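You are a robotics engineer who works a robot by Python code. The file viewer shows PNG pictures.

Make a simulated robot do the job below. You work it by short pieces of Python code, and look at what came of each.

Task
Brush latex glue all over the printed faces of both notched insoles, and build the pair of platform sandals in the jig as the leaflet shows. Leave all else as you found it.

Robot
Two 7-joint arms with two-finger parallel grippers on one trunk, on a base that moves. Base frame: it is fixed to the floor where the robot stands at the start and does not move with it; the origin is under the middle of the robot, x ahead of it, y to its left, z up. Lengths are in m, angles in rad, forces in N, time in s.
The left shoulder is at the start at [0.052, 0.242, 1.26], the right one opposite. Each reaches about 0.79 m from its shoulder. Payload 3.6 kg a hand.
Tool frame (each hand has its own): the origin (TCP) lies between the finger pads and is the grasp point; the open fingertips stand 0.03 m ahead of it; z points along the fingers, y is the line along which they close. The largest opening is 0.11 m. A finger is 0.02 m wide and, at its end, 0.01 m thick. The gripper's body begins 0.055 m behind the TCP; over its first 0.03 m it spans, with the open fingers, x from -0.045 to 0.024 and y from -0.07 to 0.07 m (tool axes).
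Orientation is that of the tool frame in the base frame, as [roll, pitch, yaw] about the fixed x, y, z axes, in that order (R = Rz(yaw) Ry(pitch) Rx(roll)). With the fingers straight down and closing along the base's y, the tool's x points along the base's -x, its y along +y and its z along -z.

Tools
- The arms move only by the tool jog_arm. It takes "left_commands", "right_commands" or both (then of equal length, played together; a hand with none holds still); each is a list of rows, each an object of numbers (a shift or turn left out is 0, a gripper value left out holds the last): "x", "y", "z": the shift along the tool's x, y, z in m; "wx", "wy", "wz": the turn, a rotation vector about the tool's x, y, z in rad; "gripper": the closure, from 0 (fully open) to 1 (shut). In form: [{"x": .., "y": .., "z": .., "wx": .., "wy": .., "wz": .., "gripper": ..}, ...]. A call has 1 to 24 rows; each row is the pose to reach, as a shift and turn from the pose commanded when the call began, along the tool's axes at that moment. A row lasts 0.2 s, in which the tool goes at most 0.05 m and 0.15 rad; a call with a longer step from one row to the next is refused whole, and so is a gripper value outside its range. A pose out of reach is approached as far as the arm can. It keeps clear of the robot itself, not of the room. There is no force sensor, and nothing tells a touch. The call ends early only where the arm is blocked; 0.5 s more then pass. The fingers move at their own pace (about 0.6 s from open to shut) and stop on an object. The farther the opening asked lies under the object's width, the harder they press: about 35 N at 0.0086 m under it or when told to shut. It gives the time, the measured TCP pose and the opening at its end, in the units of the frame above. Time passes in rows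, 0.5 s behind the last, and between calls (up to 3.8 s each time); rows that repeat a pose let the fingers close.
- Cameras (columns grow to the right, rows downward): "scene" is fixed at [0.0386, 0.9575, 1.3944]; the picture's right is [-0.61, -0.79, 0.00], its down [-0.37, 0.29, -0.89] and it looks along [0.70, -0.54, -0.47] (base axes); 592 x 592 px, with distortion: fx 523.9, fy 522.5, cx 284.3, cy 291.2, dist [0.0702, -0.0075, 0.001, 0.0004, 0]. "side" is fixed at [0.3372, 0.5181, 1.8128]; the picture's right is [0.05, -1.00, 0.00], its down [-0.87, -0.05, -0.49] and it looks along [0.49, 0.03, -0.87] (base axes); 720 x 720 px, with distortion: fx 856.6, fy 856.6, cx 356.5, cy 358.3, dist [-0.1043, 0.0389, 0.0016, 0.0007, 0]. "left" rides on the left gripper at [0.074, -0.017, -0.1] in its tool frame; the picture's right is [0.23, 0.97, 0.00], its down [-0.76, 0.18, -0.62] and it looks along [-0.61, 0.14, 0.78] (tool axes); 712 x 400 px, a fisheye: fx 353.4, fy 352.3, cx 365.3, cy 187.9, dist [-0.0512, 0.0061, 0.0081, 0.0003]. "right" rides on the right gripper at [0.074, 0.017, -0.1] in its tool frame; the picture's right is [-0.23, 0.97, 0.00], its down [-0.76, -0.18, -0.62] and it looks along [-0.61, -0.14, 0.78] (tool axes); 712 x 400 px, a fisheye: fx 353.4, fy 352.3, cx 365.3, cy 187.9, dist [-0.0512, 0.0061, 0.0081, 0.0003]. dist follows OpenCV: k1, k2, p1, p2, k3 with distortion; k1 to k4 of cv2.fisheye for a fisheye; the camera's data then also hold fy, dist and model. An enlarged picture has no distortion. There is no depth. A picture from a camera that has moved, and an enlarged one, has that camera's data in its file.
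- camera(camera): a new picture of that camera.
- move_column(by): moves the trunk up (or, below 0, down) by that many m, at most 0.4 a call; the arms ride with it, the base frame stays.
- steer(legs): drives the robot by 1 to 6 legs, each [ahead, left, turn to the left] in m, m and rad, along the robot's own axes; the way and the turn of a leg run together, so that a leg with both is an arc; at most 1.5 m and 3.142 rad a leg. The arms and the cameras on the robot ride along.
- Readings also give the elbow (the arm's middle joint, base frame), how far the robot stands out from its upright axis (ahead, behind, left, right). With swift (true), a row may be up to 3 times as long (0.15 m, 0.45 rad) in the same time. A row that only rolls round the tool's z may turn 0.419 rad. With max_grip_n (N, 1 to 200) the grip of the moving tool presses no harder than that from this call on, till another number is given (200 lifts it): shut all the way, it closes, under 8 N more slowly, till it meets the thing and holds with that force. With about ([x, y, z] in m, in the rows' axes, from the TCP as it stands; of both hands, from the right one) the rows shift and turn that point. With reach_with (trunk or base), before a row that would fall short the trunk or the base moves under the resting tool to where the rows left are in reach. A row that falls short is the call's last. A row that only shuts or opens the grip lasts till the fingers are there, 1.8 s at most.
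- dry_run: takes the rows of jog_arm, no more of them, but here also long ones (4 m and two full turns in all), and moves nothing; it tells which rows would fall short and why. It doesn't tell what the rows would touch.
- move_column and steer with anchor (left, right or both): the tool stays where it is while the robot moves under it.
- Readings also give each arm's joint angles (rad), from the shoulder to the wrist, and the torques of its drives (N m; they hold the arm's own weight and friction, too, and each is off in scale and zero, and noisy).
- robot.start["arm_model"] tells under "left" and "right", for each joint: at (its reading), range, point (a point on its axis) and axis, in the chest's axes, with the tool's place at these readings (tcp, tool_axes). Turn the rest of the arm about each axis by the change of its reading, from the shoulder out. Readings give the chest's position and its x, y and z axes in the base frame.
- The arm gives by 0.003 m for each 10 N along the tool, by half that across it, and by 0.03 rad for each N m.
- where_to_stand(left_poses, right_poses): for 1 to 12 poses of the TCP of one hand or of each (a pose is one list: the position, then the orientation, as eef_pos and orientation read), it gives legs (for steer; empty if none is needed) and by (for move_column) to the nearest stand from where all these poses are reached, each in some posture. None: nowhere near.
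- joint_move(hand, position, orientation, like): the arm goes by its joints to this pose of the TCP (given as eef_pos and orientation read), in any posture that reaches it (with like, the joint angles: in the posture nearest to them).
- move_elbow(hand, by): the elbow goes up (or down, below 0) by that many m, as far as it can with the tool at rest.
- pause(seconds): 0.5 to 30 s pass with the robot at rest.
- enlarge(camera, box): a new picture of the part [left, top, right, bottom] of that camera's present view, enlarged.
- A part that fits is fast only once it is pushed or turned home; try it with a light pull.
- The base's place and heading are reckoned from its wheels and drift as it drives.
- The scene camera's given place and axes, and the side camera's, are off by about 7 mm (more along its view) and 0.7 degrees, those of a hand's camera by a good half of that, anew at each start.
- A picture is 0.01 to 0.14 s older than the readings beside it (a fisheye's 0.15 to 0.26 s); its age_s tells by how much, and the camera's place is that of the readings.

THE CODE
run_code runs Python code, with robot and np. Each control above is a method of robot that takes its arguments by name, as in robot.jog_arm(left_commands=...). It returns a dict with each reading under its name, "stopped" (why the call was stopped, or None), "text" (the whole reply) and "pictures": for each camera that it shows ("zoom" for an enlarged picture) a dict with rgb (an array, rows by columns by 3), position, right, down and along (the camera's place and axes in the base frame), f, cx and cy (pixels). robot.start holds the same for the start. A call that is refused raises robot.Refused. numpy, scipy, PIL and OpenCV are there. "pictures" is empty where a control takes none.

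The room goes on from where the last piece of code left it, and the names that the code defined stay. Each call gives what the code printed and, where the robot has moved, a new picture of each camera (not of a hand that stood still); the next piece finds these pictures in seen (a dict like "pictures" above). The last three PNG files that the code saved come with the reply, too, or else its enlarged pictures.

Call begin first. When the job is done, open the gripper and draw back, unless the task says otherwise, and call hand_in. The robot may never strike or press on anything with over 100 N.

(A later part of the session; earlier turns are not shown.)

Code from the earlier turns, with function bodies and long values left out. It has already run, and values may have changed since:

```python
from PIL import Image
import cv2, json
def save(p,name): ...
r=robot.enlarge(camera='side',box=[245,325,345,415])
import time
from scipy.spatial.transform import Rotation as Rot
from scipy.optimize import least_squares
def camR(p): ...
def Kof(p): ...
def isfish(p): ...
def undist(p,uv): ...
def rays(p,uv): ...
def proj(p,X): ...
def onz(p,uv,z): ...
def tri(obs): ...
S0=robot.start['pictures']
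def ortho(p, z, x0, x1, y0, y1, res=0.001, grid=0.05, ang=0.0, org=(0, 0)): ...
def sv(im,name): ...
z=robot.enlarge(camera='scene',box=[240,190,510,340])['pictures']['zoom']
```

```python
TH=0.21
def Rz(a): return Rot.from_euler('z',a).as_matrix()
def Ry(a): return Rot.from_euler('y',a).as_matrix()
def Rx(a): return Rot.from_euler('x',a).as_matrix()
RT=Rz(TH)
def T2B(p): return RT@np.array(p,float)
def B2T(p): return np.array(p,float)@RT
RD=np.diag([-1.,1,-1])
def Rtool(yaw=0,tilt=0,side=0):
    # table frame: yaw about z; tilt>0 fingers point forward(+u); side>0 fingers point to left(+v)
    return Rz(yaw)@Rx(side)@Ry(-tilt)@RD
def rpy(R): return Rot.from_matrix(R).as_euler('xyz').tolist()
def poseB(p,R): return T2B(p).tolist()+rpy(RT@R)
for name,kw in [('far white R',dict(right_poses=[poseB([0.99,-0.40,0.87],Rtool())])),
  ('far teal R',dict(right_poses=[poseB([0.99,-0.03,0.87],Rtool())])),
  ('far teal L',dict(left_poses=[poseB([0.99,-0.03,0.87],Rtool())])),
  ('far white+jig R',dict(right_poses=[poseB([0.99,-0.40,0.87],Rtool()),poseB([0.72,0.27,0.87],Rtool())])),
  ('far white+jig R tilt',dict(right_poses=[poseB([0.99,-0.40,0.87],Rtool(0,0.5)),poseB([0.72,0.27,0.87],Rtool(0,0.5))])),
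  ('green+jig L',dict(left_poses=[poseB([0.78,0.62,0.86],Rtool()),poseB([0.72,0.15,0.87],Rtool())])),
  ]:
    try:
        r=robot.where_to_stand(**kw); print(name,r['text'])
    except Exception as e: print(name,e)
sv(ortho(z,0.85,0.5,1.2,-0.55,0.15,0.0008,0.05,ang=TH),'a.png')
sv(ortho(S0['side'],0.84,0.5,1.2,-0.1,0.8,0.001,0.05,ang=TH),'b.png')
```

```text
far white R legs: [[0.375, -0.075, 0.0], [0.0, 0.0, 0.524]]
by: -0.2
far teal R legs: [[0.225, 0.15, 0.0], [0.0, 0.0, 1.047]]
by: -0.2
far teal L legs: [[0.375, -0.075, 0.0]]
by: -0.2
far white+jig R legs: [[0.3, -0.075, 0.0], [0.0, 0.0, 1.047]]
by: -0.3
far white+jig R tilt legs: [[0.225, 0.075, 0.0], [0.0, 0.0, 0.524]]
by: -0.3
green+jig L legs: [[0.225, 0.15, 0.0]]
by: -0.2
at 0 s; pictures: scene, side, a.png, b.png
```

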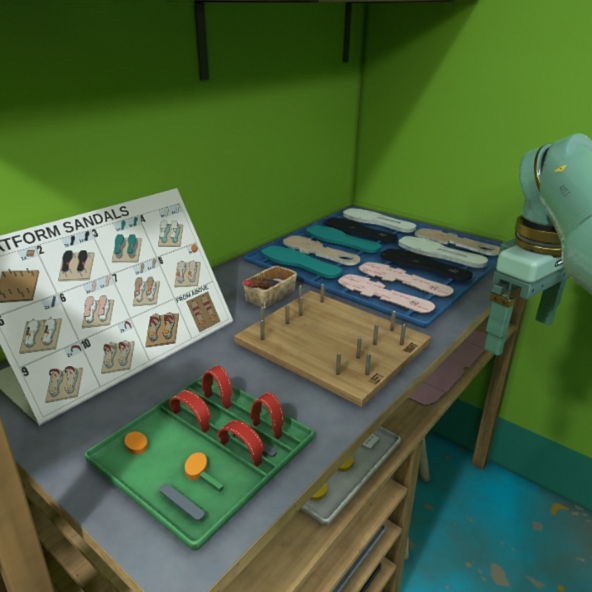

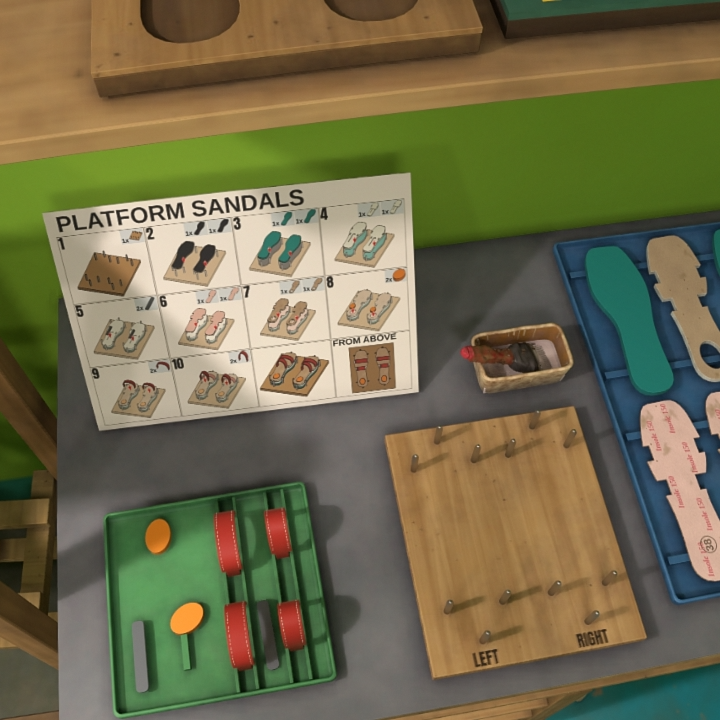

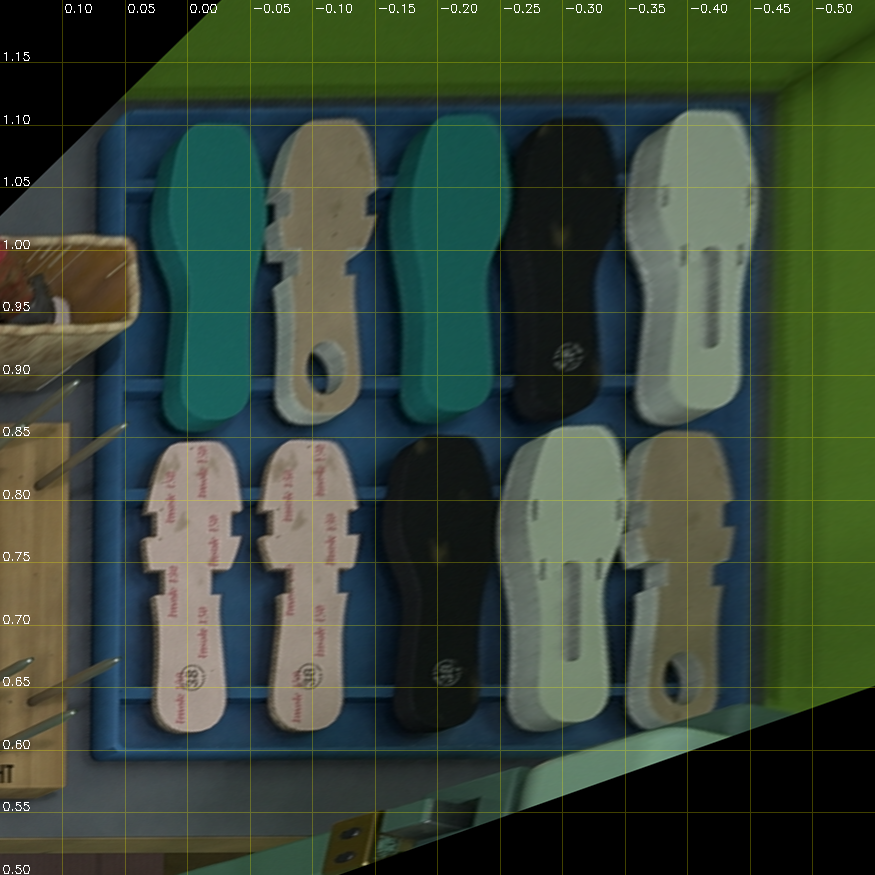

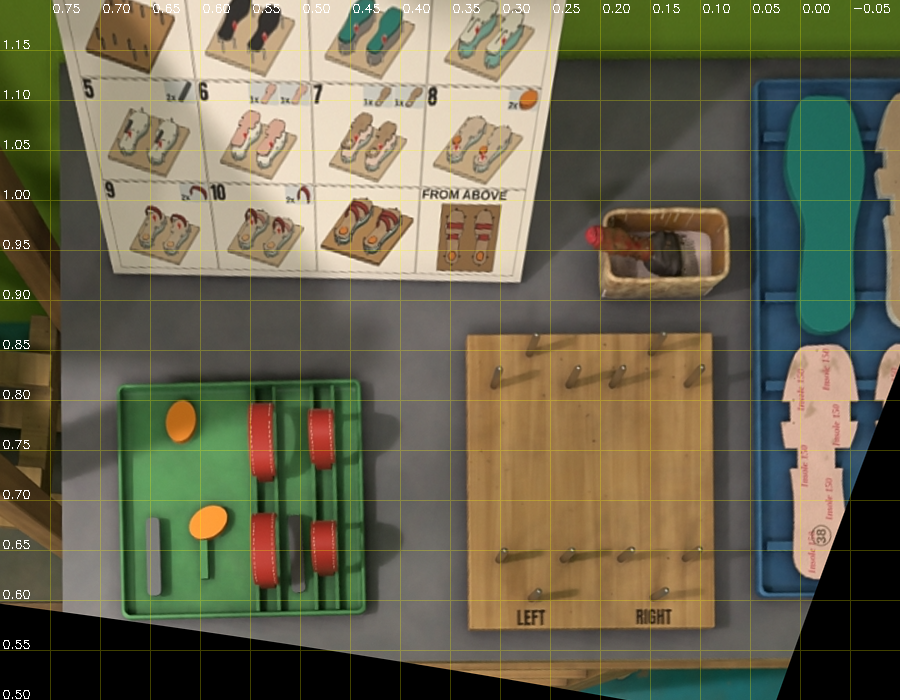

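```python
ST={'r':robot.start}
def upd(r):
    if 'left_eef_pos' in r: ST['r']=r
    if r.get('stopped'): print('STOPPED:',r['stopped'])
    return r
def poseof(h,r=None):
    r=r or ST['r']; return np.array(r[h+'_eef_pos']),Rot.from_euler('xyz',r[h+'_orientation']).as_matrix()
def poseT(h,r=None):
    p,R=poseof(h,r); return B2T(p),RT.T@R
def angs(R):
    # yaw, tilt, side of a tool rotation in the table frame
    a=Rot.from_matrix(R@RD).as_euler('ZXY'); return np.array([a[0],-a[2],a[1]])
def show(h=None):
    r=ST['r']
    for hh in ([h] if h else ['left','right']):
        p,R=poseT(hh); print(hh,'p',p,'yaw/tilt/side',angs(R),'w',r[hh+'_gripper_width'],'elbow',B2T(r[hh+'_elbow']).round(3),'q',np.round(r[hh+'_joint angles'],2),'tau',np.round(r[hh+'_joint torques'],2))
    if not h: print('t',r['clock'],'base',B2T(list(r['robot x, y, heading'][:2])+[0])[:2],r['robot x, y, heading'][2]-TH,'out',r['stands out'],'chest',B2T(r['chest position']),'pitch',np.arcsin(-np.array(r['chest axes'])[0][2]),'trunk',r['trunk travel left (down, up)'])
CMD={h:poseT(h) for h in ['left','right']}
def sync(h=None):
    for hh in ([h] if h else ['left','right']): CMD[hh]=poseT(hh)
def interp(p0,R0,p1,R1,v=0.035,w=0.12):
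    rv=Rot.from_matrix(R0.T@R1).as_rotvec()
    n=int(max(1,np.ceil(np.linalg.norm(p1-p0)/v-1e-6),np.ceil(np.linalg.norm(rv)/w-1e-6)))
    return [(p0+(p1-p0)*i/n,R0@Rot.from_rotvec(rv*i/n).as_matrix()) for i in range(1,n+1)]
def mkrows(p0,R0,poses,g=None):
    rows=[]
    for p,R in poses:
        d=R0.T@(p-p0); rv=Rot.from_matrix(R0.T@R).as_rotvec()
        row=dict(x=float(d[0]),y=float(d[1]),z=float(d[2]),wx=float(rv[0]),wy=float(rv[1]),wz=float(rv[2]))
        if g is not None: row['gripper']=float(g)
        rows.append(row)
    return rows
def play(h,poses,g=None,**kw):
    r=None
    for i in range(0,len(poses),24):
        ch=poses[i:i+24]; p0,R0=CMD[h]
        r=upd(robot.jog_arm(**{h+'_commands':mkrows(p0,R0,ch,g)},**kw))
        CMD[h]=ch[-1]
        pm,Rm=poseT(h); e=np.linalg.norm(pm-ch[-1][0]); ea=np.linalg.norm(Rot.from_matrix(Rm.T@ch[-1][1]).as_rotvec())
        if r.get('stopped') or e>0.012 or ea>0.06:
            print('!! off',pm-ch[-1][0],ea,r['text'][:600]); sync(h); raise RuntimeError('move fell short')
    return r
def go(h,p=None,R=None,v=0.035,w=0.12,g=None,hold=0,resync=False,**kw):
    if resync: sync(h)
    p0,R0=CMD[h]; p=p0 if p is None else np.array(p,float); R=R0 if R is None else R
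    ps=interp(p0,R0,p,R,v,w); ps+= [ps[-1]]*hold
    return play(h,ps,g,**kw)
def path(h,wps,v=0.035,w=0.12,g=None,**kw):
    p0,R0=CMD[h]; ps=[]
    for wp in wps:
        p=np.array(wp[0],float); R=R0 if wp[1] is None else wp[1]
        ps+=interp(p0,R0,p,R,wp[2] if len(wp)>2 else v,w); p0,R0=p,R
    return play(h,ps,g,**kw)
def rel(h,d,**kw): return go(h,CMD[h][0]+np.array(d,float),None,**kw)
def dry(h,wps):
    p0,R0=CMD[h]
    r=robot.dry_run(**{h+'_commands':mkrows(p0,R0,[(np.array(p,float),R) for p,R in wps])}); print(r['text'])
def grip(h,width,force=None):
    kw={} if force is None else dict(max_grip_n=force)
    r=upd(robot.jog_arm(**{h+'_commands':[dict(gripper=float(np.clip(1-width/0.11,0,1)))]},**kw)); return r[h+'_gripper_width']
show()
r=rel('right',[0,0,0.06]); print(r['text']); print(r['pictures'].keys())
r=go('left',CMD['left'][0]+[0,0,0.03],Rtool(-TH,-0.7)); show()
```

```text
left p [0.382  0.2694 1.0308] yaw/tilt/side [-0.2104  0.001   0.0016] w 0.1099 elbow [0.222 0.513 1.215] q [ 0.69  1.4  -0.7   2.35  2.06 -1.97  1.52] tau [7.16 6.84 5.3  1.13 0.14 0.09 0.06]
right p [ 0.4044 -0.0786  0.9662] yaw/tilt/side [-0.2094  0.001   0.0006] w 0.1101 elbow [ 0.296 -0.34   1.216] q [ 1.54  0.19 -1.76  1.66 -2.2   1.64 -2.14] tau [14.48 -0.17  6.49  0.97 -0.05  0.17  0.  ]
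t 0.0 base [ 0.0007 -0.0038] -0.209 out [0.47, 0.27, 0.617, 0.33] chest [ 0.0318 -0.0068  1.261 ] pitch 0.08921831449209808 trunk [-0.375, 0.388]
clock: 0.9
left_eef_pos: [0.3172, 0.3431, 1.0309]
left_orientation: [3.14, 0.0, -3.142]
left_gripper_width: 0.1099
left_joint angles: [0.693, 1.403, -0.693, 2.351, 2.059, -1.965, 1.522]
left_joint torques: [7.53, 7.25, 5.38, 1.22, 0.21, 0.01, 0.12]
left_elbow: [0.1104, 0.5482, 1.2147]
right_eef_pos: [0.4128, 0.0061, 1.0273]
right_orientation: [3.139, 0.001, -3.141]
right_gripper_width: 0.1101
right_joint angles: [1.66, 0.202, -1.705, 1.705, -2.119, 1.726, -2.166]
right_joint torques: [13.94, 0.24, 6.43, 0.2, 0.04, 0.26, -0.05]
right_elbow: [0.3614, -0.2757, 1.2551]
right joints allow a turn about the tool's z of: [5.585, -0.873]
trunk travel left (down, up): [-0.375, 0.388]
robot x, y, heading: [0.0015, -0.0036, 0.001]
stands out: [0.471, 0.27, 0.617, 0.331]
chest position: [0.0324, 0.0, 1.261]
chest axes: [[0.996, 0.0, -0.0891], [0.0, 1.0, -0.0002], [0.0891, 0.0002, 0.996]]
dict_keys([])
left p [0.3807 0.2679 1.0618] yaw/tilt/side [-0.2126 -0.705  -0.0012] w 0.1099 elbow [0.322 0.443 1.316] q [ 2.09  1.03 -2.31  1.87  2.86 -2.12  1.4 ] tau [11.88 -3.96  5.36 -0.42  0.49 -0.01  0.1 ]
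right p [ 0.4047 -0.0802  1.0271] yaw/tilt/side [-0.2094  0.001   0.0006] w 0.1101 elbow [ 0.299 -0.347  1.255] q [ 1.65  0.2  -1.7   1.7  -2.13  1.74 -2.17] tau [14.35  0.37  6.39  0.46 -0.03  0.14 -0.03]
t 3.6 base [ 0.0007 -0.0038] -0.209 out [0.49, 0.27, 0.576, 0.331] chest [ 0.0315 -0.0068  1.2614] pitch 0.08881672441609095 trunk [-0.375, 0.388]
at 4 s; pictures: scene, right, left, side
```

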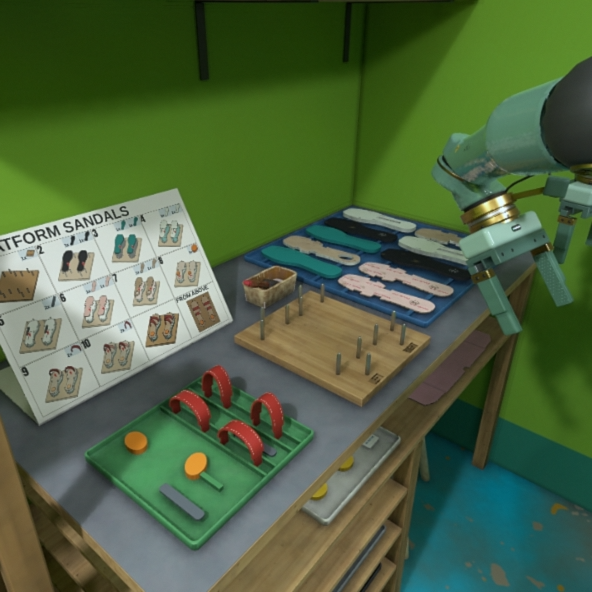

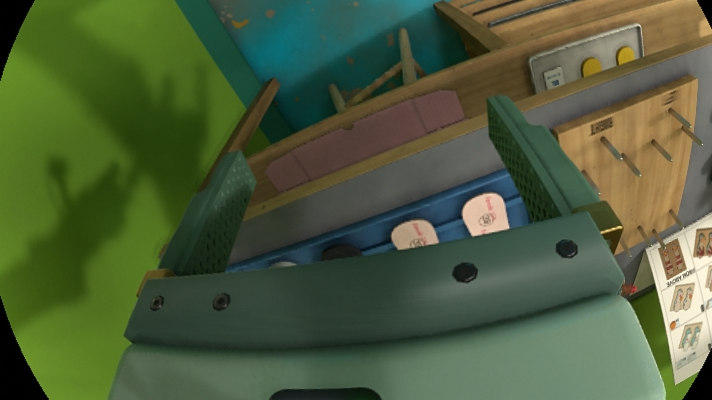

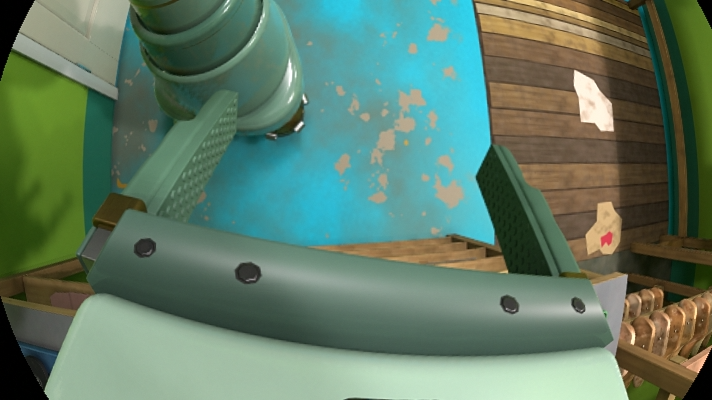

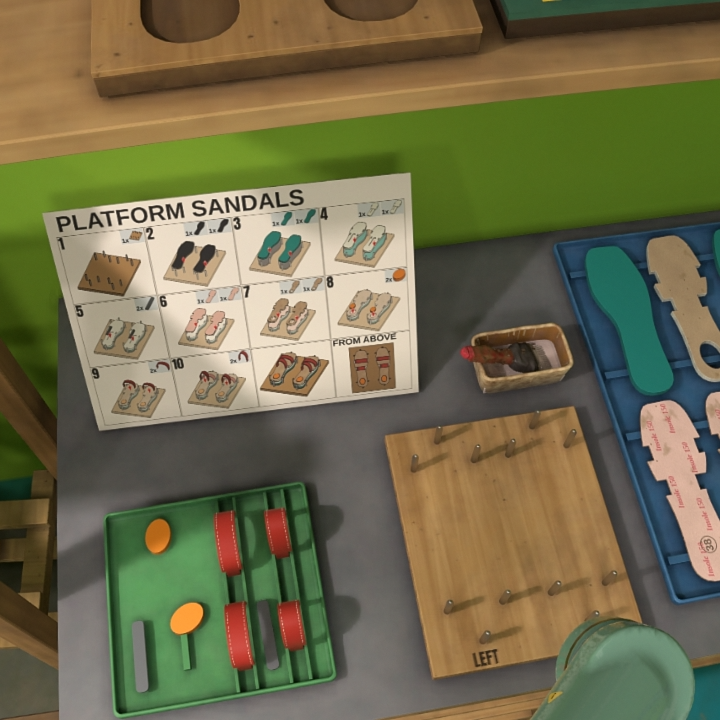

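```python
p=seen['left']
for uv,zz in [((290,135),0.05),((300,115),0.05),((270,135),0.15),((303,90),0.15),((200,138),0.15),((305,247),0.0),((440,236),0.0),((460,234),0.0),((490,240),0),((120,140),0),((113,200),0)]:
    print(uv,B2T(onz(p,uv,zz)[0]), np.linalg.norm(onz(p,uv,zz)[0][:2]))
r=go('left',[0.40,0.27,1.06],Rtool(-TH,0.3))
r=go('right',[0.45,-0.10,1.06],Rtool(-TH,0.3))
show()
r=upd(robot.move_column(by=-0.1,anchor='both')); show(); sync()
```

```text
(290, 135) [0.1917 0.1774 0.05  ] 0.26117924303502293
(300, 115) [0.1257 0.2108 0.05  ] 0.24543714359860094
(270, 135) [0.2063 0.1236 0.15  ] 0.24043394314046865
(303, 90) [0.0697 0.2235 0.15  ] 0.23412925435625415
(200, 138) [ 0.2031 -0.1003  0.15  ] 0.22651441728232452
(305, 247) [0.5642 0.212  0.    ] 0.6026825624387867
(440, 236) [0.5536 0.6885 0.    ] 0.8834759189417652
(460, 234) [0.5525 0.7677 0.    ] 0.9458578112313316
(490, 240) [0.5863 0.8951 0.    ] 1.0700531834226037
(120, 140) [ 0.1575 -0.5041  0.    ] 0.5281666985971174
(113, 200) [ 0.3838 -0.5378  0.    ] 0.6606794968383136
left p [0.3981 0.2711 1.0607] yaw/tilt/side [-0.2093  0.296  -0.0063] w 0.1099 elbow [0.187 0.528 1.257] q [ 2.05  1.59 -2.04  2.48  1.74 -1.6   1.4 ] tau [ 5.92 -4.02  4.91  0.48 -0.01  0.15  0.08]
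right p [ 0.4476 -0.0998  1.0624] yaw/tilt/side [-0.2102  0.302  -0.0025] w 0.1101 elbow [ 0.293 -0.354  1.291] q [ 1.76  0.24 -1.74  1.78 -2.31  1.68 -2.08] tau [14.31  1.34  6.7  -0.12 -0.33 -0.02  0.02]
t 7.8 base [ 0.0007 -0.0038] -0.209 out [0.485, 0.27, 0.621, 0.343] chest [ 0.0324 -0.0057  1.2635] pitch 0.08801358728123843 trunk [-0.375, 0.388]
left p [0.3981 0.271  1.0612] yaw/tilt/side [-0.2086  0.303  -0.0006] w 0.1099 elbow [0.186 0.527 1.223] q [ 2.13  1.62 -1.95  2.51  1.91 -1.73  1.44] tau [ 5.01 -5.15  4.62 -0.29 -0.18  0.2   0.03]
right p [ 0.4471 -0.0995  1.0627] yaw/tilt/side [-0.2099  0.302  -0.0015] w 0.1101 elbow [ 0.294 -0.361  1.277] q [ 1.84  0.25 -1.69  1.81 -2.28  1.75 -2.1 ] tau [13.86  0.66  6.46 -0.87 -0.37 -0.05  0.01]
t 9.0 base [ 0.0007 -0.0038] -0.209 out [0.484, 0.27, 0.621, 0.344] chest [ 0.0386 -0.0084  1.232 ] pitch 0.11042427332235484 trunk [-0.344, 0.419]
at 9 s; pictures: scene, right, left, side
```

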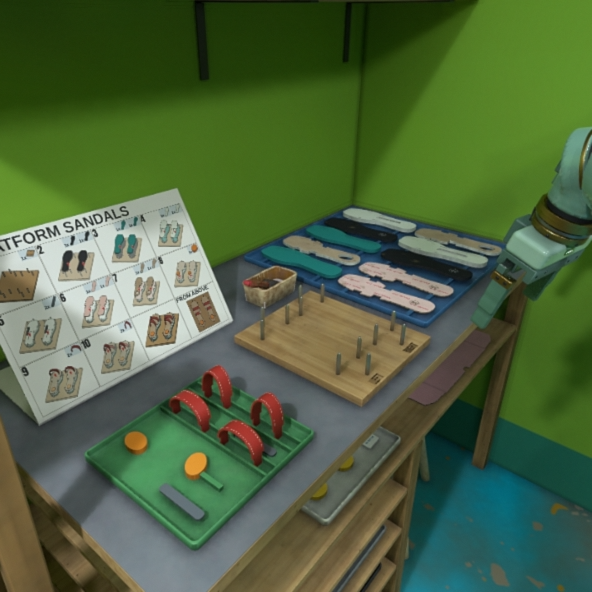

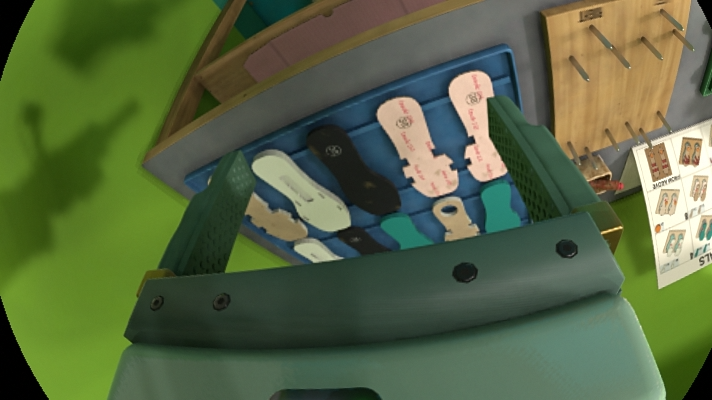

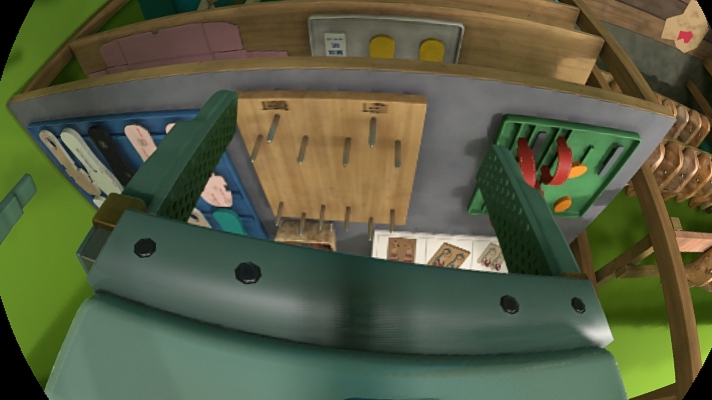

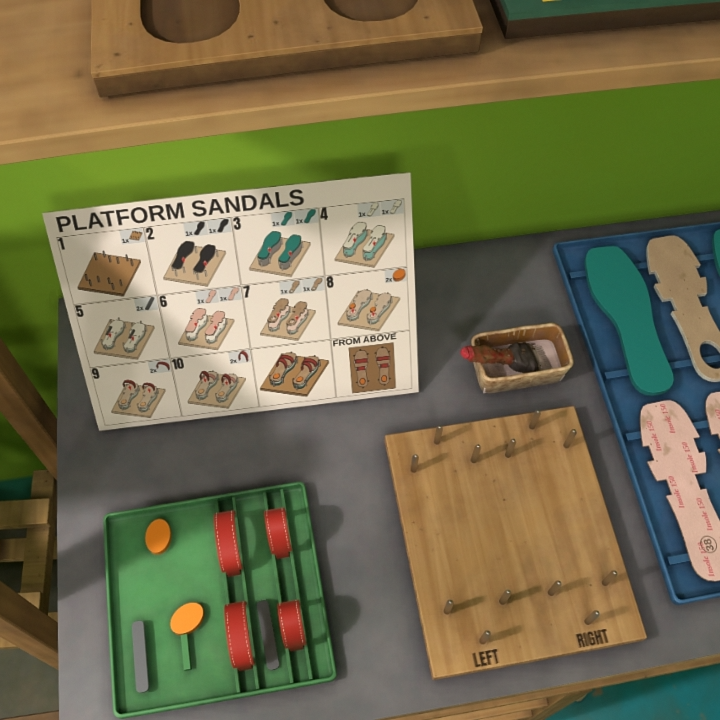

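```python
AM=robot.start['arm_model']
def fk_chest(h,q):
    m=AM[h]; R=np.eye(3); t=np.zeros(3); pts=[]
    for i in range(7):
        a=np.array(m['axis'][i]); a=a/np.linalg.norm(a); c=np.array(m['point'][i])
        pts.append(R@c+t)
        Ri=Rot.from_rotvec(a*(q[i]-m['at'][i])).as_matrix()
        t=R@(c-Ri@c)+t; R=R@Ri
    return R@np.array(m['tcp'])+t, R@np.array(m['tool_axes']).T, np.array(pts)
def chk(h):
    r=ST['r']; C=np.array(r['chest axes']).T; c=np.array(r['chest position'])
    p,R,pts=fk_chest(h,r[h+'_joint angles']); pm,Rm=poseof(h)
    print(h,C@p+c-pm,Rot.from_matrix(Rm.T@C@R).as_rotvec())
chk('left');chk('right')
TR=[(1.261,0.0325,0.0891)]
def rec():
    r=ST['r']; TR.append((r['chest position'][2],r['chest position'][0],np.arcsin(-r['chest axes'][0][2])))
rec()
go('left',[0.40,0.40,1.10],Rtool(0.1,0.3)); 
for i in range(2):
    r=upd(robot.move_column(by=-0.07)); sync(); rec(); show()
print(np.array(TR))
```

```text
left [-0.0003 -0.001   0.0006] [ 0.0008  0.0017 -0.0007]
right [ 0.0001 -0.0015  0.002 ] [-0.0017  0.001   0.0008]
left p [0.4002 0.4    1.0306] yaw/tilt/side [ 0.1015  0.295  -0.0034] w 0.1099 elbow [0.089 0.495 1.294] q [ 0.92  2.21 -0.85  2.36  2.04 -1.19  0.99] tau [ 2.36  6.46  4.76 -2.55 -0.07  0.32  0.1 ]
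right p [ 0.447  -0.101   0.9943] yaw/tilt/side [-0.2085  0.302  -0.0034] w 0.1101 elbow [ 0.307 -0.353  1.259] q [ 2.11  0.21 -1.89  1.89 -2.04  1.5  -1.9 ] tau [12.88  1.79  5.73 -1.93 -0.37 -0.01 -0.03]
t 11.6 base [ 0.0007 -0.0038] -0.209 out [0.483, 0.27, 0.576, 0.342] chest [ 0.0603 -0.0126  1.1605] pitch 0.17275805587140125 trunk [-0.274, 0.489]
left p [0.4017 0.3991 0.9615] yaw/tilt/side [ 0.1019  0.29   -0.0025] w 0.1099 elbow [0.11  0.433 1.301] q [ 0.73  2.5  -0.86  2.42  2.12 -0.77  0.69] tau [ 1.2   6.77  3.2  -2.88 -0.02  0.26  0.14]
right p [ 0.4465 -0.1011  0.9242] yaw/tilt/side [-0.2096  0.295  -0.0006] w 0.1101 elbow [ 0.329 -0.35   1.212] q [ 2.27  0.19 -1.94  1.98 -1.97  1.42 -1.79] tau [12.34  2.44  5.46 -2.14 -0.36  0.05 -0.06]
t 13.1 base [ 0.0006 -0.0038] -0.209 out [0.484, 0.27, 0.544, 0.342] chest [ 0.0867 -0.0191  1.0904] pitch 0.25020233594570623 trunk [-0.204, 0.559]
[[1.261  0.0325 0.0891]
 [1.232  0.0395 0.1104]
 [1.1605 0.0616 0.1728]
 [1.0904 0.0888 0.2502]]
at 13 s; pictures: scene, right, left, side
```

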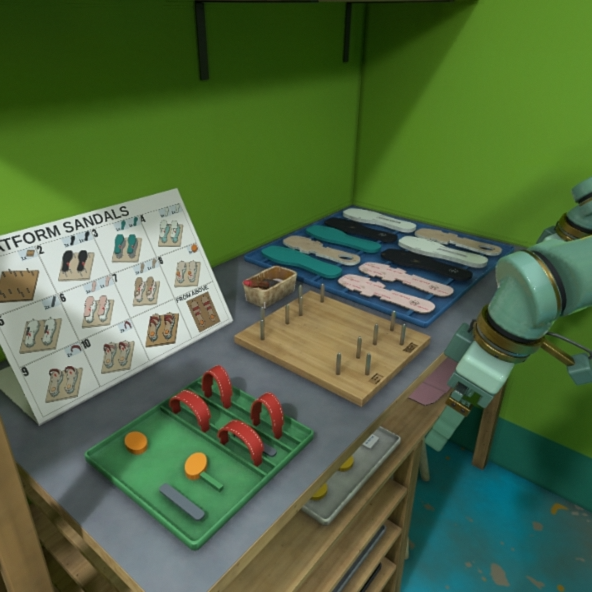

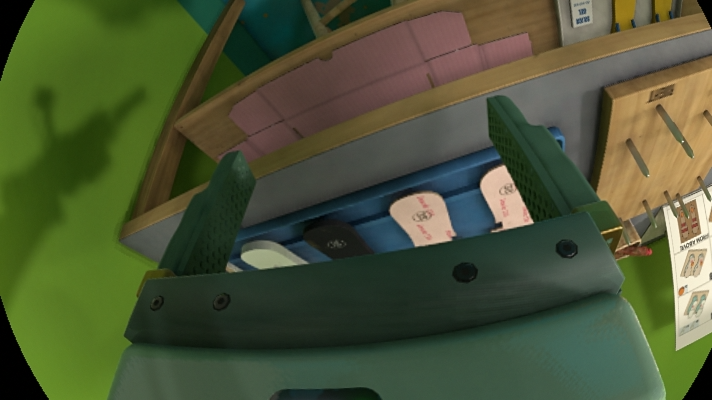

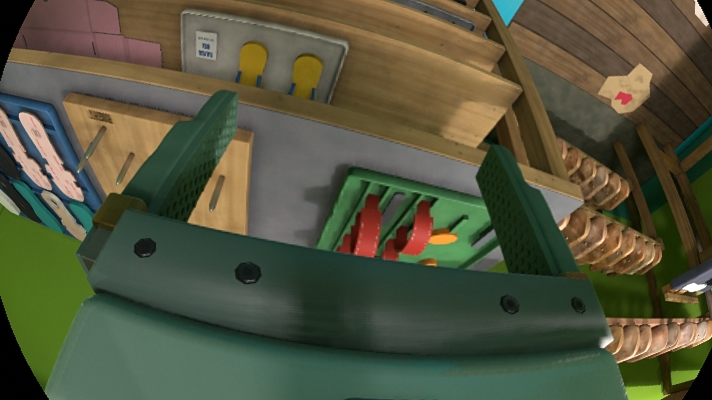

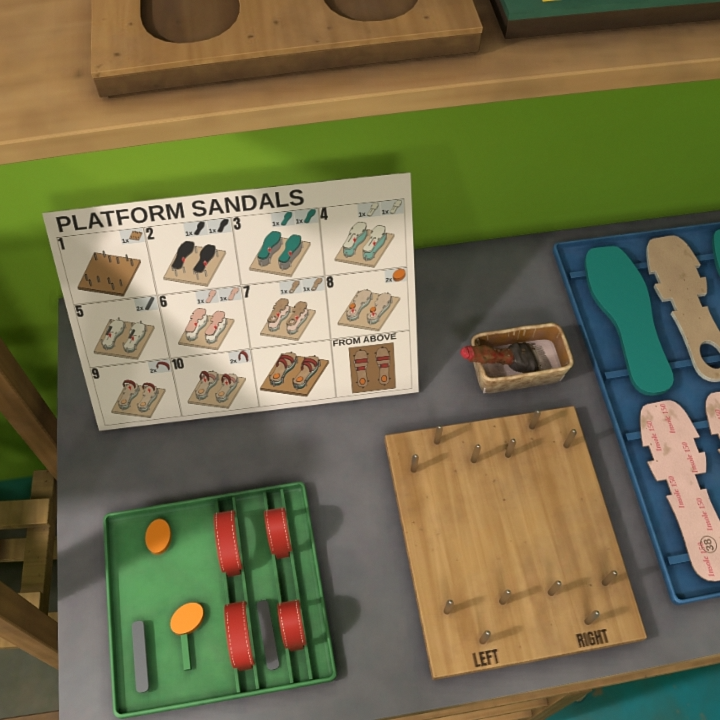

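```python
r=upd(robot.move_column(by=0.12)); sync(); rec(); show()
_T=np.array(sorted(TR)); PX=np.polyfit(_T[:,0],_T[:,1],2); PP=np.polyfit(_T[:,0],_T[:,2],2)
def chestT(u,v,hd,zc):
    return np.array([u,v,zc])+Rz(hd)@[np.polyval(PX,zc),0,0], Rz(hd)@Ry(np.polyval(PP,zc))
def ik(h,p,R,c,C,q0=None,mar=0.05,tries=4):
    pc=C.T@(np.array(p)-c); Rc=C.T@R; rg=np.array(AM[h]['range'])
    lo=rg[:,0]+mar; hi=rg[:,1]-mar
    rs=np.random.RandomState(0); best=None
    for k in range(tries):
        s=np.clip(np.array(q0 if q0 is not None else ST['r'][h+'_joint angles'])+(rs.randn(7)*0.7 if k else 0),lo+1e-3,hi-1e-3)
        def f(q):
            pp,RR,_=fk_chest(h,q); return np.r_[pp-pc,0.3*Rot.from_matrix(Rc.T@RR).as_rotvec(),1e-4*(q-s)]
        o=least_squares(f,s,bounds=(lo,hi),max_nfev=60); e=np.linalg.norm(o.fun[:6])
        if best is None or e<best[0]: best=(e,o.x)
        if e<1e-3: break
    pts=fk_chest(h,best[1])[2]@C.T+c
    return best[0],best[1],pts
def wdist(h,p,R,c,C):
    w=np.array(p)-R[:,2]*0.19; s=c+C@np.array(AM[h]['point'][1]); return np.linalg.norm(w-s)
tests={'farwhite':([0.95,-0.41,0.87],Rtool()),'farteal':([0.95,-0.02,0.87],Rtool()),'neartan':([0.70,-0.40,0.87],Rtool()),'pink':([0.70,-0.01,0.87],Rtool()),'pinkhi':([0.70,-0.01,0.97],Rtool()),'jigL':([0.69,0.27,0.87],Rtool()),'jigR':([0.69,0.15,0.87],Rtool()),'brush':([0.93,0.19,0.90],Rtool(np.pi/2)),'green':([0.78,0.55,0.88],Rtool())}
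for st in [(0.24,0.05,0.7,1.16),(0.24,0.1,0.9,1.16),(0.24,0.05,0.9,1.2),(0.24,0.1,0.5,1.1),(0.24,0.1,0,1.1)]:
    c,C=chestT(*st); print(st,'shoulder',c+C@np.array(AM['right']['point'][1]))
    print('   ',{k:round(float(wdist('right',*v,c,C)),3) for k,v in tests.items()})
    print('   ',{k:round(float(ik('right',*v,c,C)[0]),3) for k,v in tests.items()})
```

```text
left p [0.4025 0.399  1.0786] yaw/tilt/side [0.1036 0.292  0.0034] w 0.1099 elbow [0.117 0.449 1.429] q [ 0.43  2.42 -0.7   2.33  2.09 -0.75  0.79] tau [ 3.85  8.98  3.57 -2.84  0.12  0.15  0.05]
right p [ 0.4482 -0.0999  1.041 ] yaw/tilt/side [-0.2126  0.298  -0.0034] w 0.1101 elbow [ 0.288 -0.336  1.335] q [ 2.16  0.16 -2.02  1.83 -1.89  1.33 -1.9 ] tau [13.9   2.51  5.92 -2.08 -0.18  0.17 -0.05]
t 15.1 base [ 0.0008 -0.0039] -0.209 out [0.485, 0.27, 0.544, 0.329] chest [ 0.0454 -0.0098  1.2106] pitch 0.12774717487375598 trunk [-0.324, 0.439]
(0.24, 0.05, 0.7, 1.16) shoulder [ 0.4579 -0.0827  1.1568]
    {'farwhite': 0.599, 'farteal': 0.505, 'neartan': 0.411, 'pink': 0.271, 'pinkhi': 0.253, 'jigL': 0.433, 'jigR': 0.343, 'brush': 0.549, 'green': 0.715}
    {'farwhite': 0.103, 'farteal': 0.0, 'neartan': 0.0, 'pink': 0.0, 'pinkhi': 0.002, 'jigL': 0.0, 'jigR': 0.0, 'brush': 0.136, 'green': 0.096}
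(0.24, 0.1, 0.9, 1.16) shoulder [0.4799 0.0132 1.1568]
    {'farwhite': 0.64, 'farteal': 0.481, 'neartan': 0.478, 'pink': 0.242, 'pinkhi': 0.221, 'jigL': 0.346, 'jigR': 0.269, 'brush': 0.488, 'green': 0.621}
    {'farwhite': 0.031, 'farteal': 0.0, 'neartan': 0.0, 'pink': 0.012, 'pinkhi': 0.029, 'jigL': 0.0, 'jigR': 0.0, 'brush': 0.144, 'green': 0.015}
(0.24, 0.05, 0.9, 1.2) shoulder [ 0.4719 -0.0469  1.1976]
    {'farwhite': 0.616, 'farteal': 0.498, 'neartan': 0.442, 'pink': 0.269, 'pinkhi': 0.234, 'jigL': 0.409, 'jigR': 0.324, 'brush': 0.527, 'green': 0.684}
    {'farwhite': 0.111, 'farteal': 0.0, 'neartan': 0.0, 'pink': 0.0, 'pinkhi': 0.018, 'jigL': 0.0, 'jigR': 0.0, 'brush': 0.126, 'green': 0.069}
(0.24, 0.1, 0.5, 1.1) shoulder [ 0.4469 -0.0626  1.0956]
    {'farwhite': 0.612, 'farteal': 0.506, 'neartan': 0.423, 'pink': 0.261, 'pinkhi': 0.266, 'jigL': 0.413, 'jigR': 0.325, 'brush': 0.545, 'green': 0.698}
    {'farwhite': 0.124, 'farteal': 0.0, 'neartan': 0.067, 'pink': 0.0, 'pinkhi': 0.0, 'jigL': 0.0, 'jigR': 0.0, 'brush': 0.151, 'green': 0.084}
(0.24, 0.1, 0, 1.1) shoulder [ 0.3437 -0.1419  1.0956]
    {'farwhite': 0.664, 'farteal': 0.62, 'neartan': 0.441, 'pink': 0.382, 'pinkhi': 0.385, 'jigL': 0.539, 'jigR': 0.454, 'brush': 0.674, 'green': 0.818}
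    {'farwhite': 0.132, 'farteal': 0.038, 'neartan': 0.044, 'pink': 0.0, 'pinkhi': 0.0, 'jigL': 0.0, 'jigR': 0.0, 'brush': 0.2, 'green': 0.246}
at 15 s; pictures: scene, right, left, side
```

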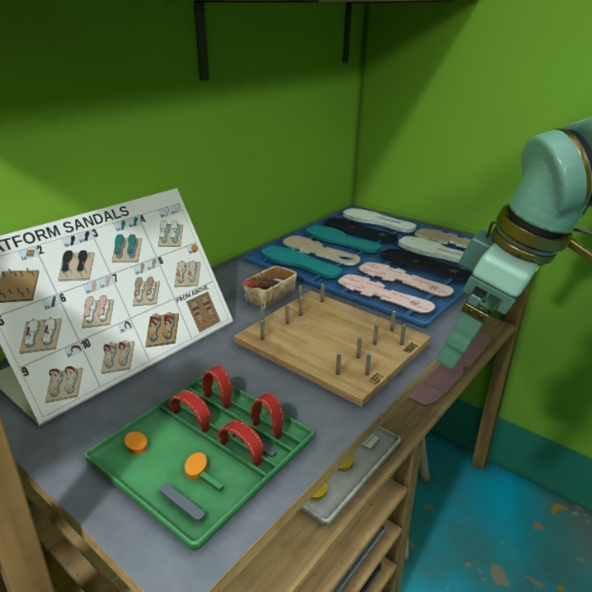

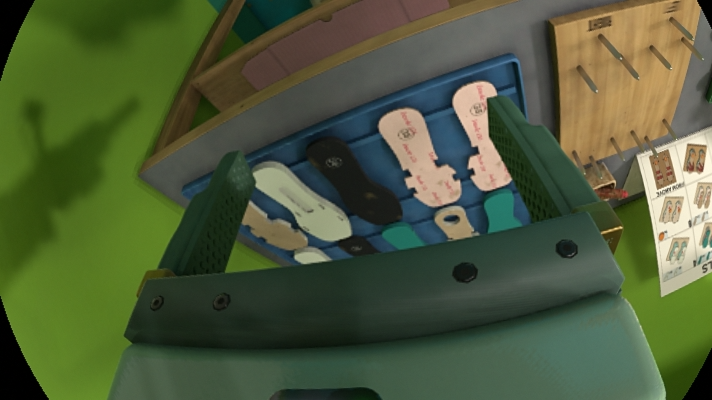

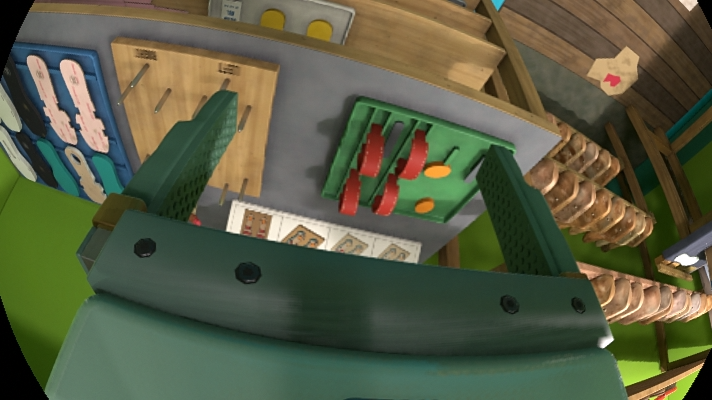

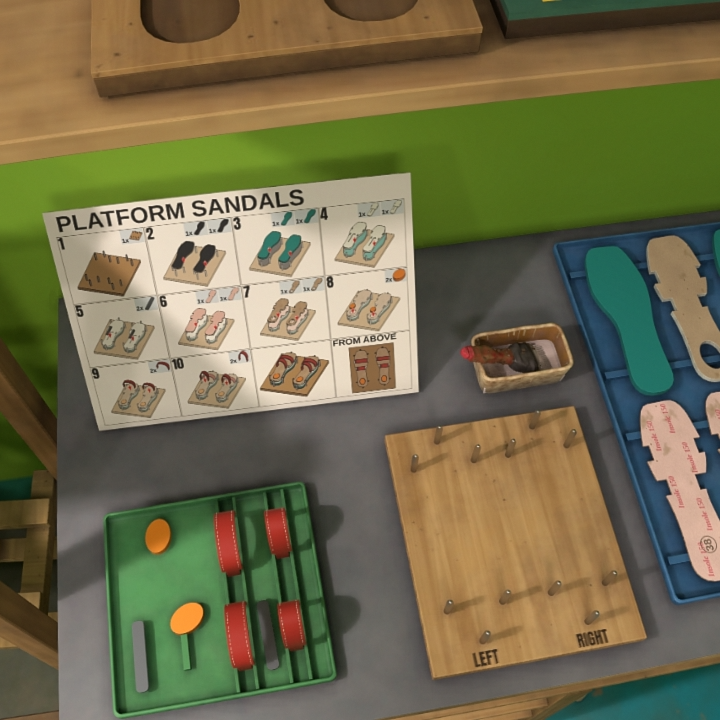

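```python
_M={h:dict(a=np.array(AM[h]['axis'])/np.linalg.norm(AM[h]['axis'],axis=1,keepdims=True),c=np.array(AM[h]['point']),at=np.array(AM[h]['at']),tcp=np.array(AM[h]['tcp']),R=Rot.from_matrix(np.array(AM[h]['tool_axes']).T).as_matrix(),rg=np.array(AM[h]['range'])) for h in AM}
def _rod(a,t):
    K=np.array([[0,-a[2],a[1]],[a[2],0,-a[0]],[-a[1],a[0],0]]); return np.eye(3)+np.sin(t)*K+(1-np.cos(t))*K@K
def fkj(h,q):
    m=_M[h]; R=np.eye(3); t=np.zeros(3); P=np.zeros((7,3)); A=np.zeros((7,3))
    for i in range(7):
        P[i]=R@m['c'][i]+t; A[i]=R@m['a'][i]; Ri=_rod(m['a'][i],q[i]-m['at'][i]); t=R@(m['c'][i]-Ri@m['c'][i])+t; R=R@Ri
    p=R@m['tcp']+t
    return p,R@m['R'],P,np.r_[np.cross(A,p-P).T,A.T]
def ik1(h,pc,Rc,q,mar=0.05,it=60):
    rg=_M[h]['rg']; lo=rg[:,0]+mar; hi=rg[:,1]-mar; q=np.clip(q,lo,hi); W=np.array([1,1,1,.3,.3,.3])
    for _ in range(it):
        p,R,P,J=fkj(h,q); e=np.r_[pc-p,cv2.Rodrigues(Rc@R.T)[0].ravel()]*W; J=J*W[:,None]
        n=np.linalg.norm(e)
        if n<2e-4: break
        fr=np.ones(7)
        for _2 in range(2):
            Jf=J*fr; dq=Jf.T@np.linalg.solve(Jf@Jf.T+(1e-4+0.05*n*n)*np.eye(6),e)
            bl=((q<=lo+1e-6)&(dq<0))|((q>=hi-1e-6)&(dq>0))
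            if not bl.any(): break
            fr[bl]=0
        q=np.clip(q+dq*min(1,0.5/np.abs(dq).max()),lo,hi)
    return n,q,P
def ikall(h,p,R,c,C,n=14,mar=0.05):
    pc=C.T@(np.array(p)-c); Rc=C.T@R; rs=np.random.RandomState(1); out=[]; be=9
    for k in range(n):
        s=np.array([1.5,0.6,-1.3,1.5,0,0,0])+rs.uniform(-1,1,7)*[0.7,0.5,0.8,0.5,2.6,2.4,2.8]
        e,q,P=ik1(h,pc,Rc,s,mar); be=min(be,e)
        if e<5e-4:
            rg=_M[h]['rg']; out.append((float(np.minimum(q-rg[:,0],rg[:,1]-q).min()),q,P@C.T+c))
    return be,sorted(out,key=lambda x:-x[0])
def curchest():
    r=ST['r']; return B2T(r['chest position']),RT.T@np.array(r['chest axes']).T
t0=time.time()
PI=np.pi
pts={'farwhite':[0.95,-0.41,0.87],'farteal':[0.95,-0.02,0.87],'neartan':[0.70,-0.40,0.87],'pink':[0.70,-0.01,0.87],'jigL':[0.69,0.27,0.87],'jigR':[0.69,0.15,0.87]}
for st in [(0.24,0.02,0.7,1.2)]:
    c,C=chestT(*st)
    for nm,R in [('y0',Rtool()),('ypi',Rtool(PI)),('ypi t.3',Ry(-0.3)@Rtool(PI))]:
        for k,v in pts.items():
            be,o=ikall('right',v,R,c,C)
            print(nm,k,round(be,3),[ (round(a,2),q.round(1).tolist(),P[3].round(2).tolist()) for a,q,P in o[:2]])
print(time.time()-t0)
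```

```text
y0 farwhite 0.0 [(0.48, [0.9, 0.9, 1.2, 0.5, 2.1, 1.9, 1.9], [0.71, -0.25, 1.08]), (0.48, [0.8, 1.0, 1.0, 0.5, 2.4, 2.0, 1.9], [0.7, -0.26, 1.08])]
y0 farteal 0.0 [(0.99, [1.2, 1.0, -1.2, 1.2, 1.9, -1.7, 1.3], [0.74, -0.21, 1.12]), (0.69, [1.6, 1.0, -1.9, 1.2, 2.1, -1.4, 1.2], [0.75, -0.2, 1.17])]
y0 neartan 0.0 [(0.44, [-0.0, 2.1, -1.5, 1.9, 0.3, 0.3, 1.9], [0.65, -0.32, 1.33]), (0.43, [0.7, 2.1, -1.8, 1.9, 2.2, -0.5, 0.2], [0.57, -0.39, 1.32])]
y0 pink 0.0 [(0.25, [1.5, 1.3, -1.9, 2.3, -2.4, 1.5, -1.8], [0.72, -0.28, 1.17]), (0.25, [1.2, 1.3, -1.6, 2.3, 1.6, -1.5, 2.2], [0.71, -0.29, 1.15])]
y0 jigL 0.0 [(0.73, [1.6, 0.4, -1.8, 1.5, -2.1, 1.5, -1.7], [0.73, -0.0, 1.15]), (0.64, [1.3, 0.4, -1.4, 1.5, 1.8, -1.9, 2.4], [0.72, -0.02, 1.08])]
y0 jigR 0.0 [(0.58, [1.6, 0.8, -1.8, 1.9, -2.3, 1.5, -1.7], [0.76, -0.12, 1.15]), (0.58, [1.2, 0.8, -1.4, 1.9, 1.8, -1.8, 2.4], [0.74, -0.13, 1.09])]
ypi farwhite 0.0 [(0.48, [0.6, 1.4, -0.8, 0.5, -1.9, 1.5, -0.7], [0.69, -0.31, 1.13]), (0.48, [1.2, 1.4, -1.8, 0.5, -1.4, 1.4, -0.7], [0.7, -0.31, 1.15])]
ypi farteal 0.0 [(0.9, [1.4, 1.1, -1.6, 1.2, 2.0, -1.5, -1.9], [0.74, -0.21, 1.14]), (0.88, [1.4, 1.1, -1.6, 1.2, 2.0, -1.5, -1.9], [0.75, -0.21, 1.15])]
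ypi neartan 0.0 [(0.44, [0.5, 2.1, -1.7, 1.9, -1.0, 0.4, -0.2], [0.59, -0.37, 1.33]), (0.44, [0.6, 2.1, -1.7, 1.9, -1.1, 0.4, -0.1], [0.58, -0.38, 1.32])]
ypi pink 0.0 [(0.25, [1.2, 1.3, -1.6, 2.3, -2.4, 1.5, 1.2], [0.71, -0.29, 1.15]), (0.25, [1.5, 1.3, -1.9, 2.3, -2.4, 1.5, 1.3], [0.72, -0.28, 1.17])]
ypi jigL 0.0 [(0.8, [1.5, 0.4, -1.7, 1.5, 1.9, -1.6, -0.8], [0.73, -0.01, 1.13]), (0.8, [1.5, 0.4, -1.8, 1.5, 1.9, -1.6, -0.9], [0.73, -0.0, 1.14])]
ypi jigR 0.0 [(0.58, [1.5, 0.8, -1.8, 1.9, -2.3, 1.5, 1.5], [0.76, -0.12, 1.15]), (0.58, [1.5, 0.8, -1.8, 1.9, -2.3, 1.5, 1.5], [0.76, -0.12, 1.15])]
ypi t.3 farwhite 0.0 [(0.89, [0.5, 1.7, -1.2, 1.0, -1.1, 0.8, -0.4], [0.66, -0.36, 1.21]), (0.88, [0.4, 1.7, -1.1, 1.0, -1.0, 0.7, -0.4], [0.66, -0.35, 1.21])]
ypi t.3 farteal 0.0 [(1.02, [1.3, 1.2, -1.5, 1.5, 1.5, -1.3, -1.6], [0.73, -0.24, 1.14]), (1.02, [1.3, 1.2, -1.5, 1.5, 1.5, -1.3, -1.6], [0.73, -0.24, 1.14])]
ypi t.3 neartan 0.0 [(0.39, [0.6, 2.2, -1.9, 2.0, -0.7, -0.1, -0.3], [0.56, -0.38, 1.33]), (0.36, [0.8, 2.2, -2.0, 2.0, 0.9, -0.1, -2.0], [0.54, -0.4, 1.32])]
ypi t.3 pink 0.0 [(0.1, [0.0, 0.8, -0.3, 2.4, 2.7, 2.4, 0.5], [0.6, -0.29, 0.98]), (0.1, [-0.0, 0.4, -0.0, 2.4, 2.1, 2.7, -0.3], [0.51, -0.22, 0.91])]
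ypi t.3 jigL 0.0 [(0.77, [1.4, 0.4, -1.6, 1.6, 1.6, -1.9, -0.5], [0.72, -0.0, 1.1]), (0.75, [1.5, 0.4, -1.8, 1.6, 1.6, -1.7, -0.5], [0.73, 0.01, 1.13])]
ypi t.3 jigR 0.0 [(0.45, [1.5, 0.7, -1.8, 2.1, 1.5, -1.8, -0.4], [0.75, -0.1, 1.14]), (0.45, [1.3, 0.7, -1.6, 2.1, 1.5, -2.0, -0.4], [0.74, -0.11, 1.1])]
1.8203356266021729
at 15 s; pictures: none, as the robot has not moved
```

```python
p=S0['right']
for uv in [(405,35),(332,93),(270,88),(442,8)]:
    print(uv,B2T(onz(p,uv,0)[0]))
p=S0['left']
for uv in [(270,45),(197,75),(313,32),(500,40),(155,52)]:
    print(uv,B2T(onz(p,uv,0)[0]))
p=S0['scene']
for uv in [(480,466),(424,478),(404,556)]:
    print(uv,B2T(onz(p,uv,0)[0]))
def drive(u,v,hd,**kw):
    x,y,h=ST['r']['robot x, y, heading']; d=Rz(h).T@(T2B([u,v,0])-[x,y,0])
    legs=[]
    if np.hypot(d[0],d[1])>0.004: legs.append([float(d[0]),float(d[1]),0.])
    if abs(hd+TH-h)>0.01: legs.append([0.,0.,float(hd+TH-h)])
    r=upd(robot.steer(legs=legs,**kw)); sync(); return r
```

```text
(405, 35) [ 0.6158 -0.0456  0.    ]
(332, 93) [ 0.6998 -0.3394  0.    ]
(270, 88) [ 0.5872 -0.5156  0.    ]
(442, 8) [0.5756 0.0944 0.    ]
(270, 45) [ 0.6022 -0.0436  0.    ]
(197, 75) [ 0.691  -0.3373  0.    ]
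(313, 32) [0.5634 0.1039 0.    ]
(500, 40) [0.5539 0.7292 0.    ]
(155, 52) [ 0.5757 -0.5062  0.    ]
(480, 466) [ 0.588  -0.5409  0.    ]
(424, 478) [ 0.7088 -0.3657  0.    ]
(404, 556) [ 0.6225 -0.0659  0.    ]
at 15 s; pictures: none, as the robot has not moved
```

```python
r=drive(0.17,0.04,0.7); show()
r=drive(0.24,0.03,0.7); show()
```

```text
left p [0.0763 0.6009 1.0797] yaw/tilt/side [1.0541 0.295  0.0015] w 0.1099 elbow [-0.13   0.398  1.429] q [ 0.44  2.42 -0.7   2.33  2.1  -0.75  0.78] tau [ 3.    8.77  4.12 -3.01  0.05  0.24  0.13]
right p [0.5104 0.3497 1.0418] yaw/tilt/side [ 0.7415  0.3    -0.0034] w 0.1101 elbow [0.606 0.084 1.338] q [ 2.16  0.16 -2.02  1.83 -1.89  1.33 -1.9 ] tau [13.69  2.96  5.49 -1.97 -0.31  0.04 -0.01]
t 19.7 base [0.1729 0.042 ] 0.742 out [0.485, 0.278, 0.544, 0.33] chest [0.2025 0.0754 1.2115] pitch 0.12683983365019413 trunk [-0.325, 0.438]
left p [0.167  0.5907 1.0789] yaw/tilt/side [1.0086 0.293  0.0034] w 0.1099 elbow [-0.044  0.394  1.428] q [ 0.43  2.42 -0.7   2.33  2.1  -0.75  0.78] tau [ 3.69  7.8   3.76 -2.92  0.07  0.31  0.05]
right p [0.59   0.3196 1.0409] yaw/tilt/side [ 0.6962  0.299  -0.0044] w 0.1101 elbow [0.676 0.05  1.336] q [ 2.16  0.16 -2.02  1.83 -1.89  1.33 -1.9 ] tau [13.81  2.25  5.42 -2.52 -0.31  0.18  0.02]
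t 21.4 base [0.2337 0.029 ] 0.6950000000000001 out [0.484, 0.312, 0.545, 0.329] chest [0.27   0.058  1.2115] pitch 0.1265374099420635 trunk [-0.325, 0.438]
at 21 s; pictures: scene, right, left, side
```

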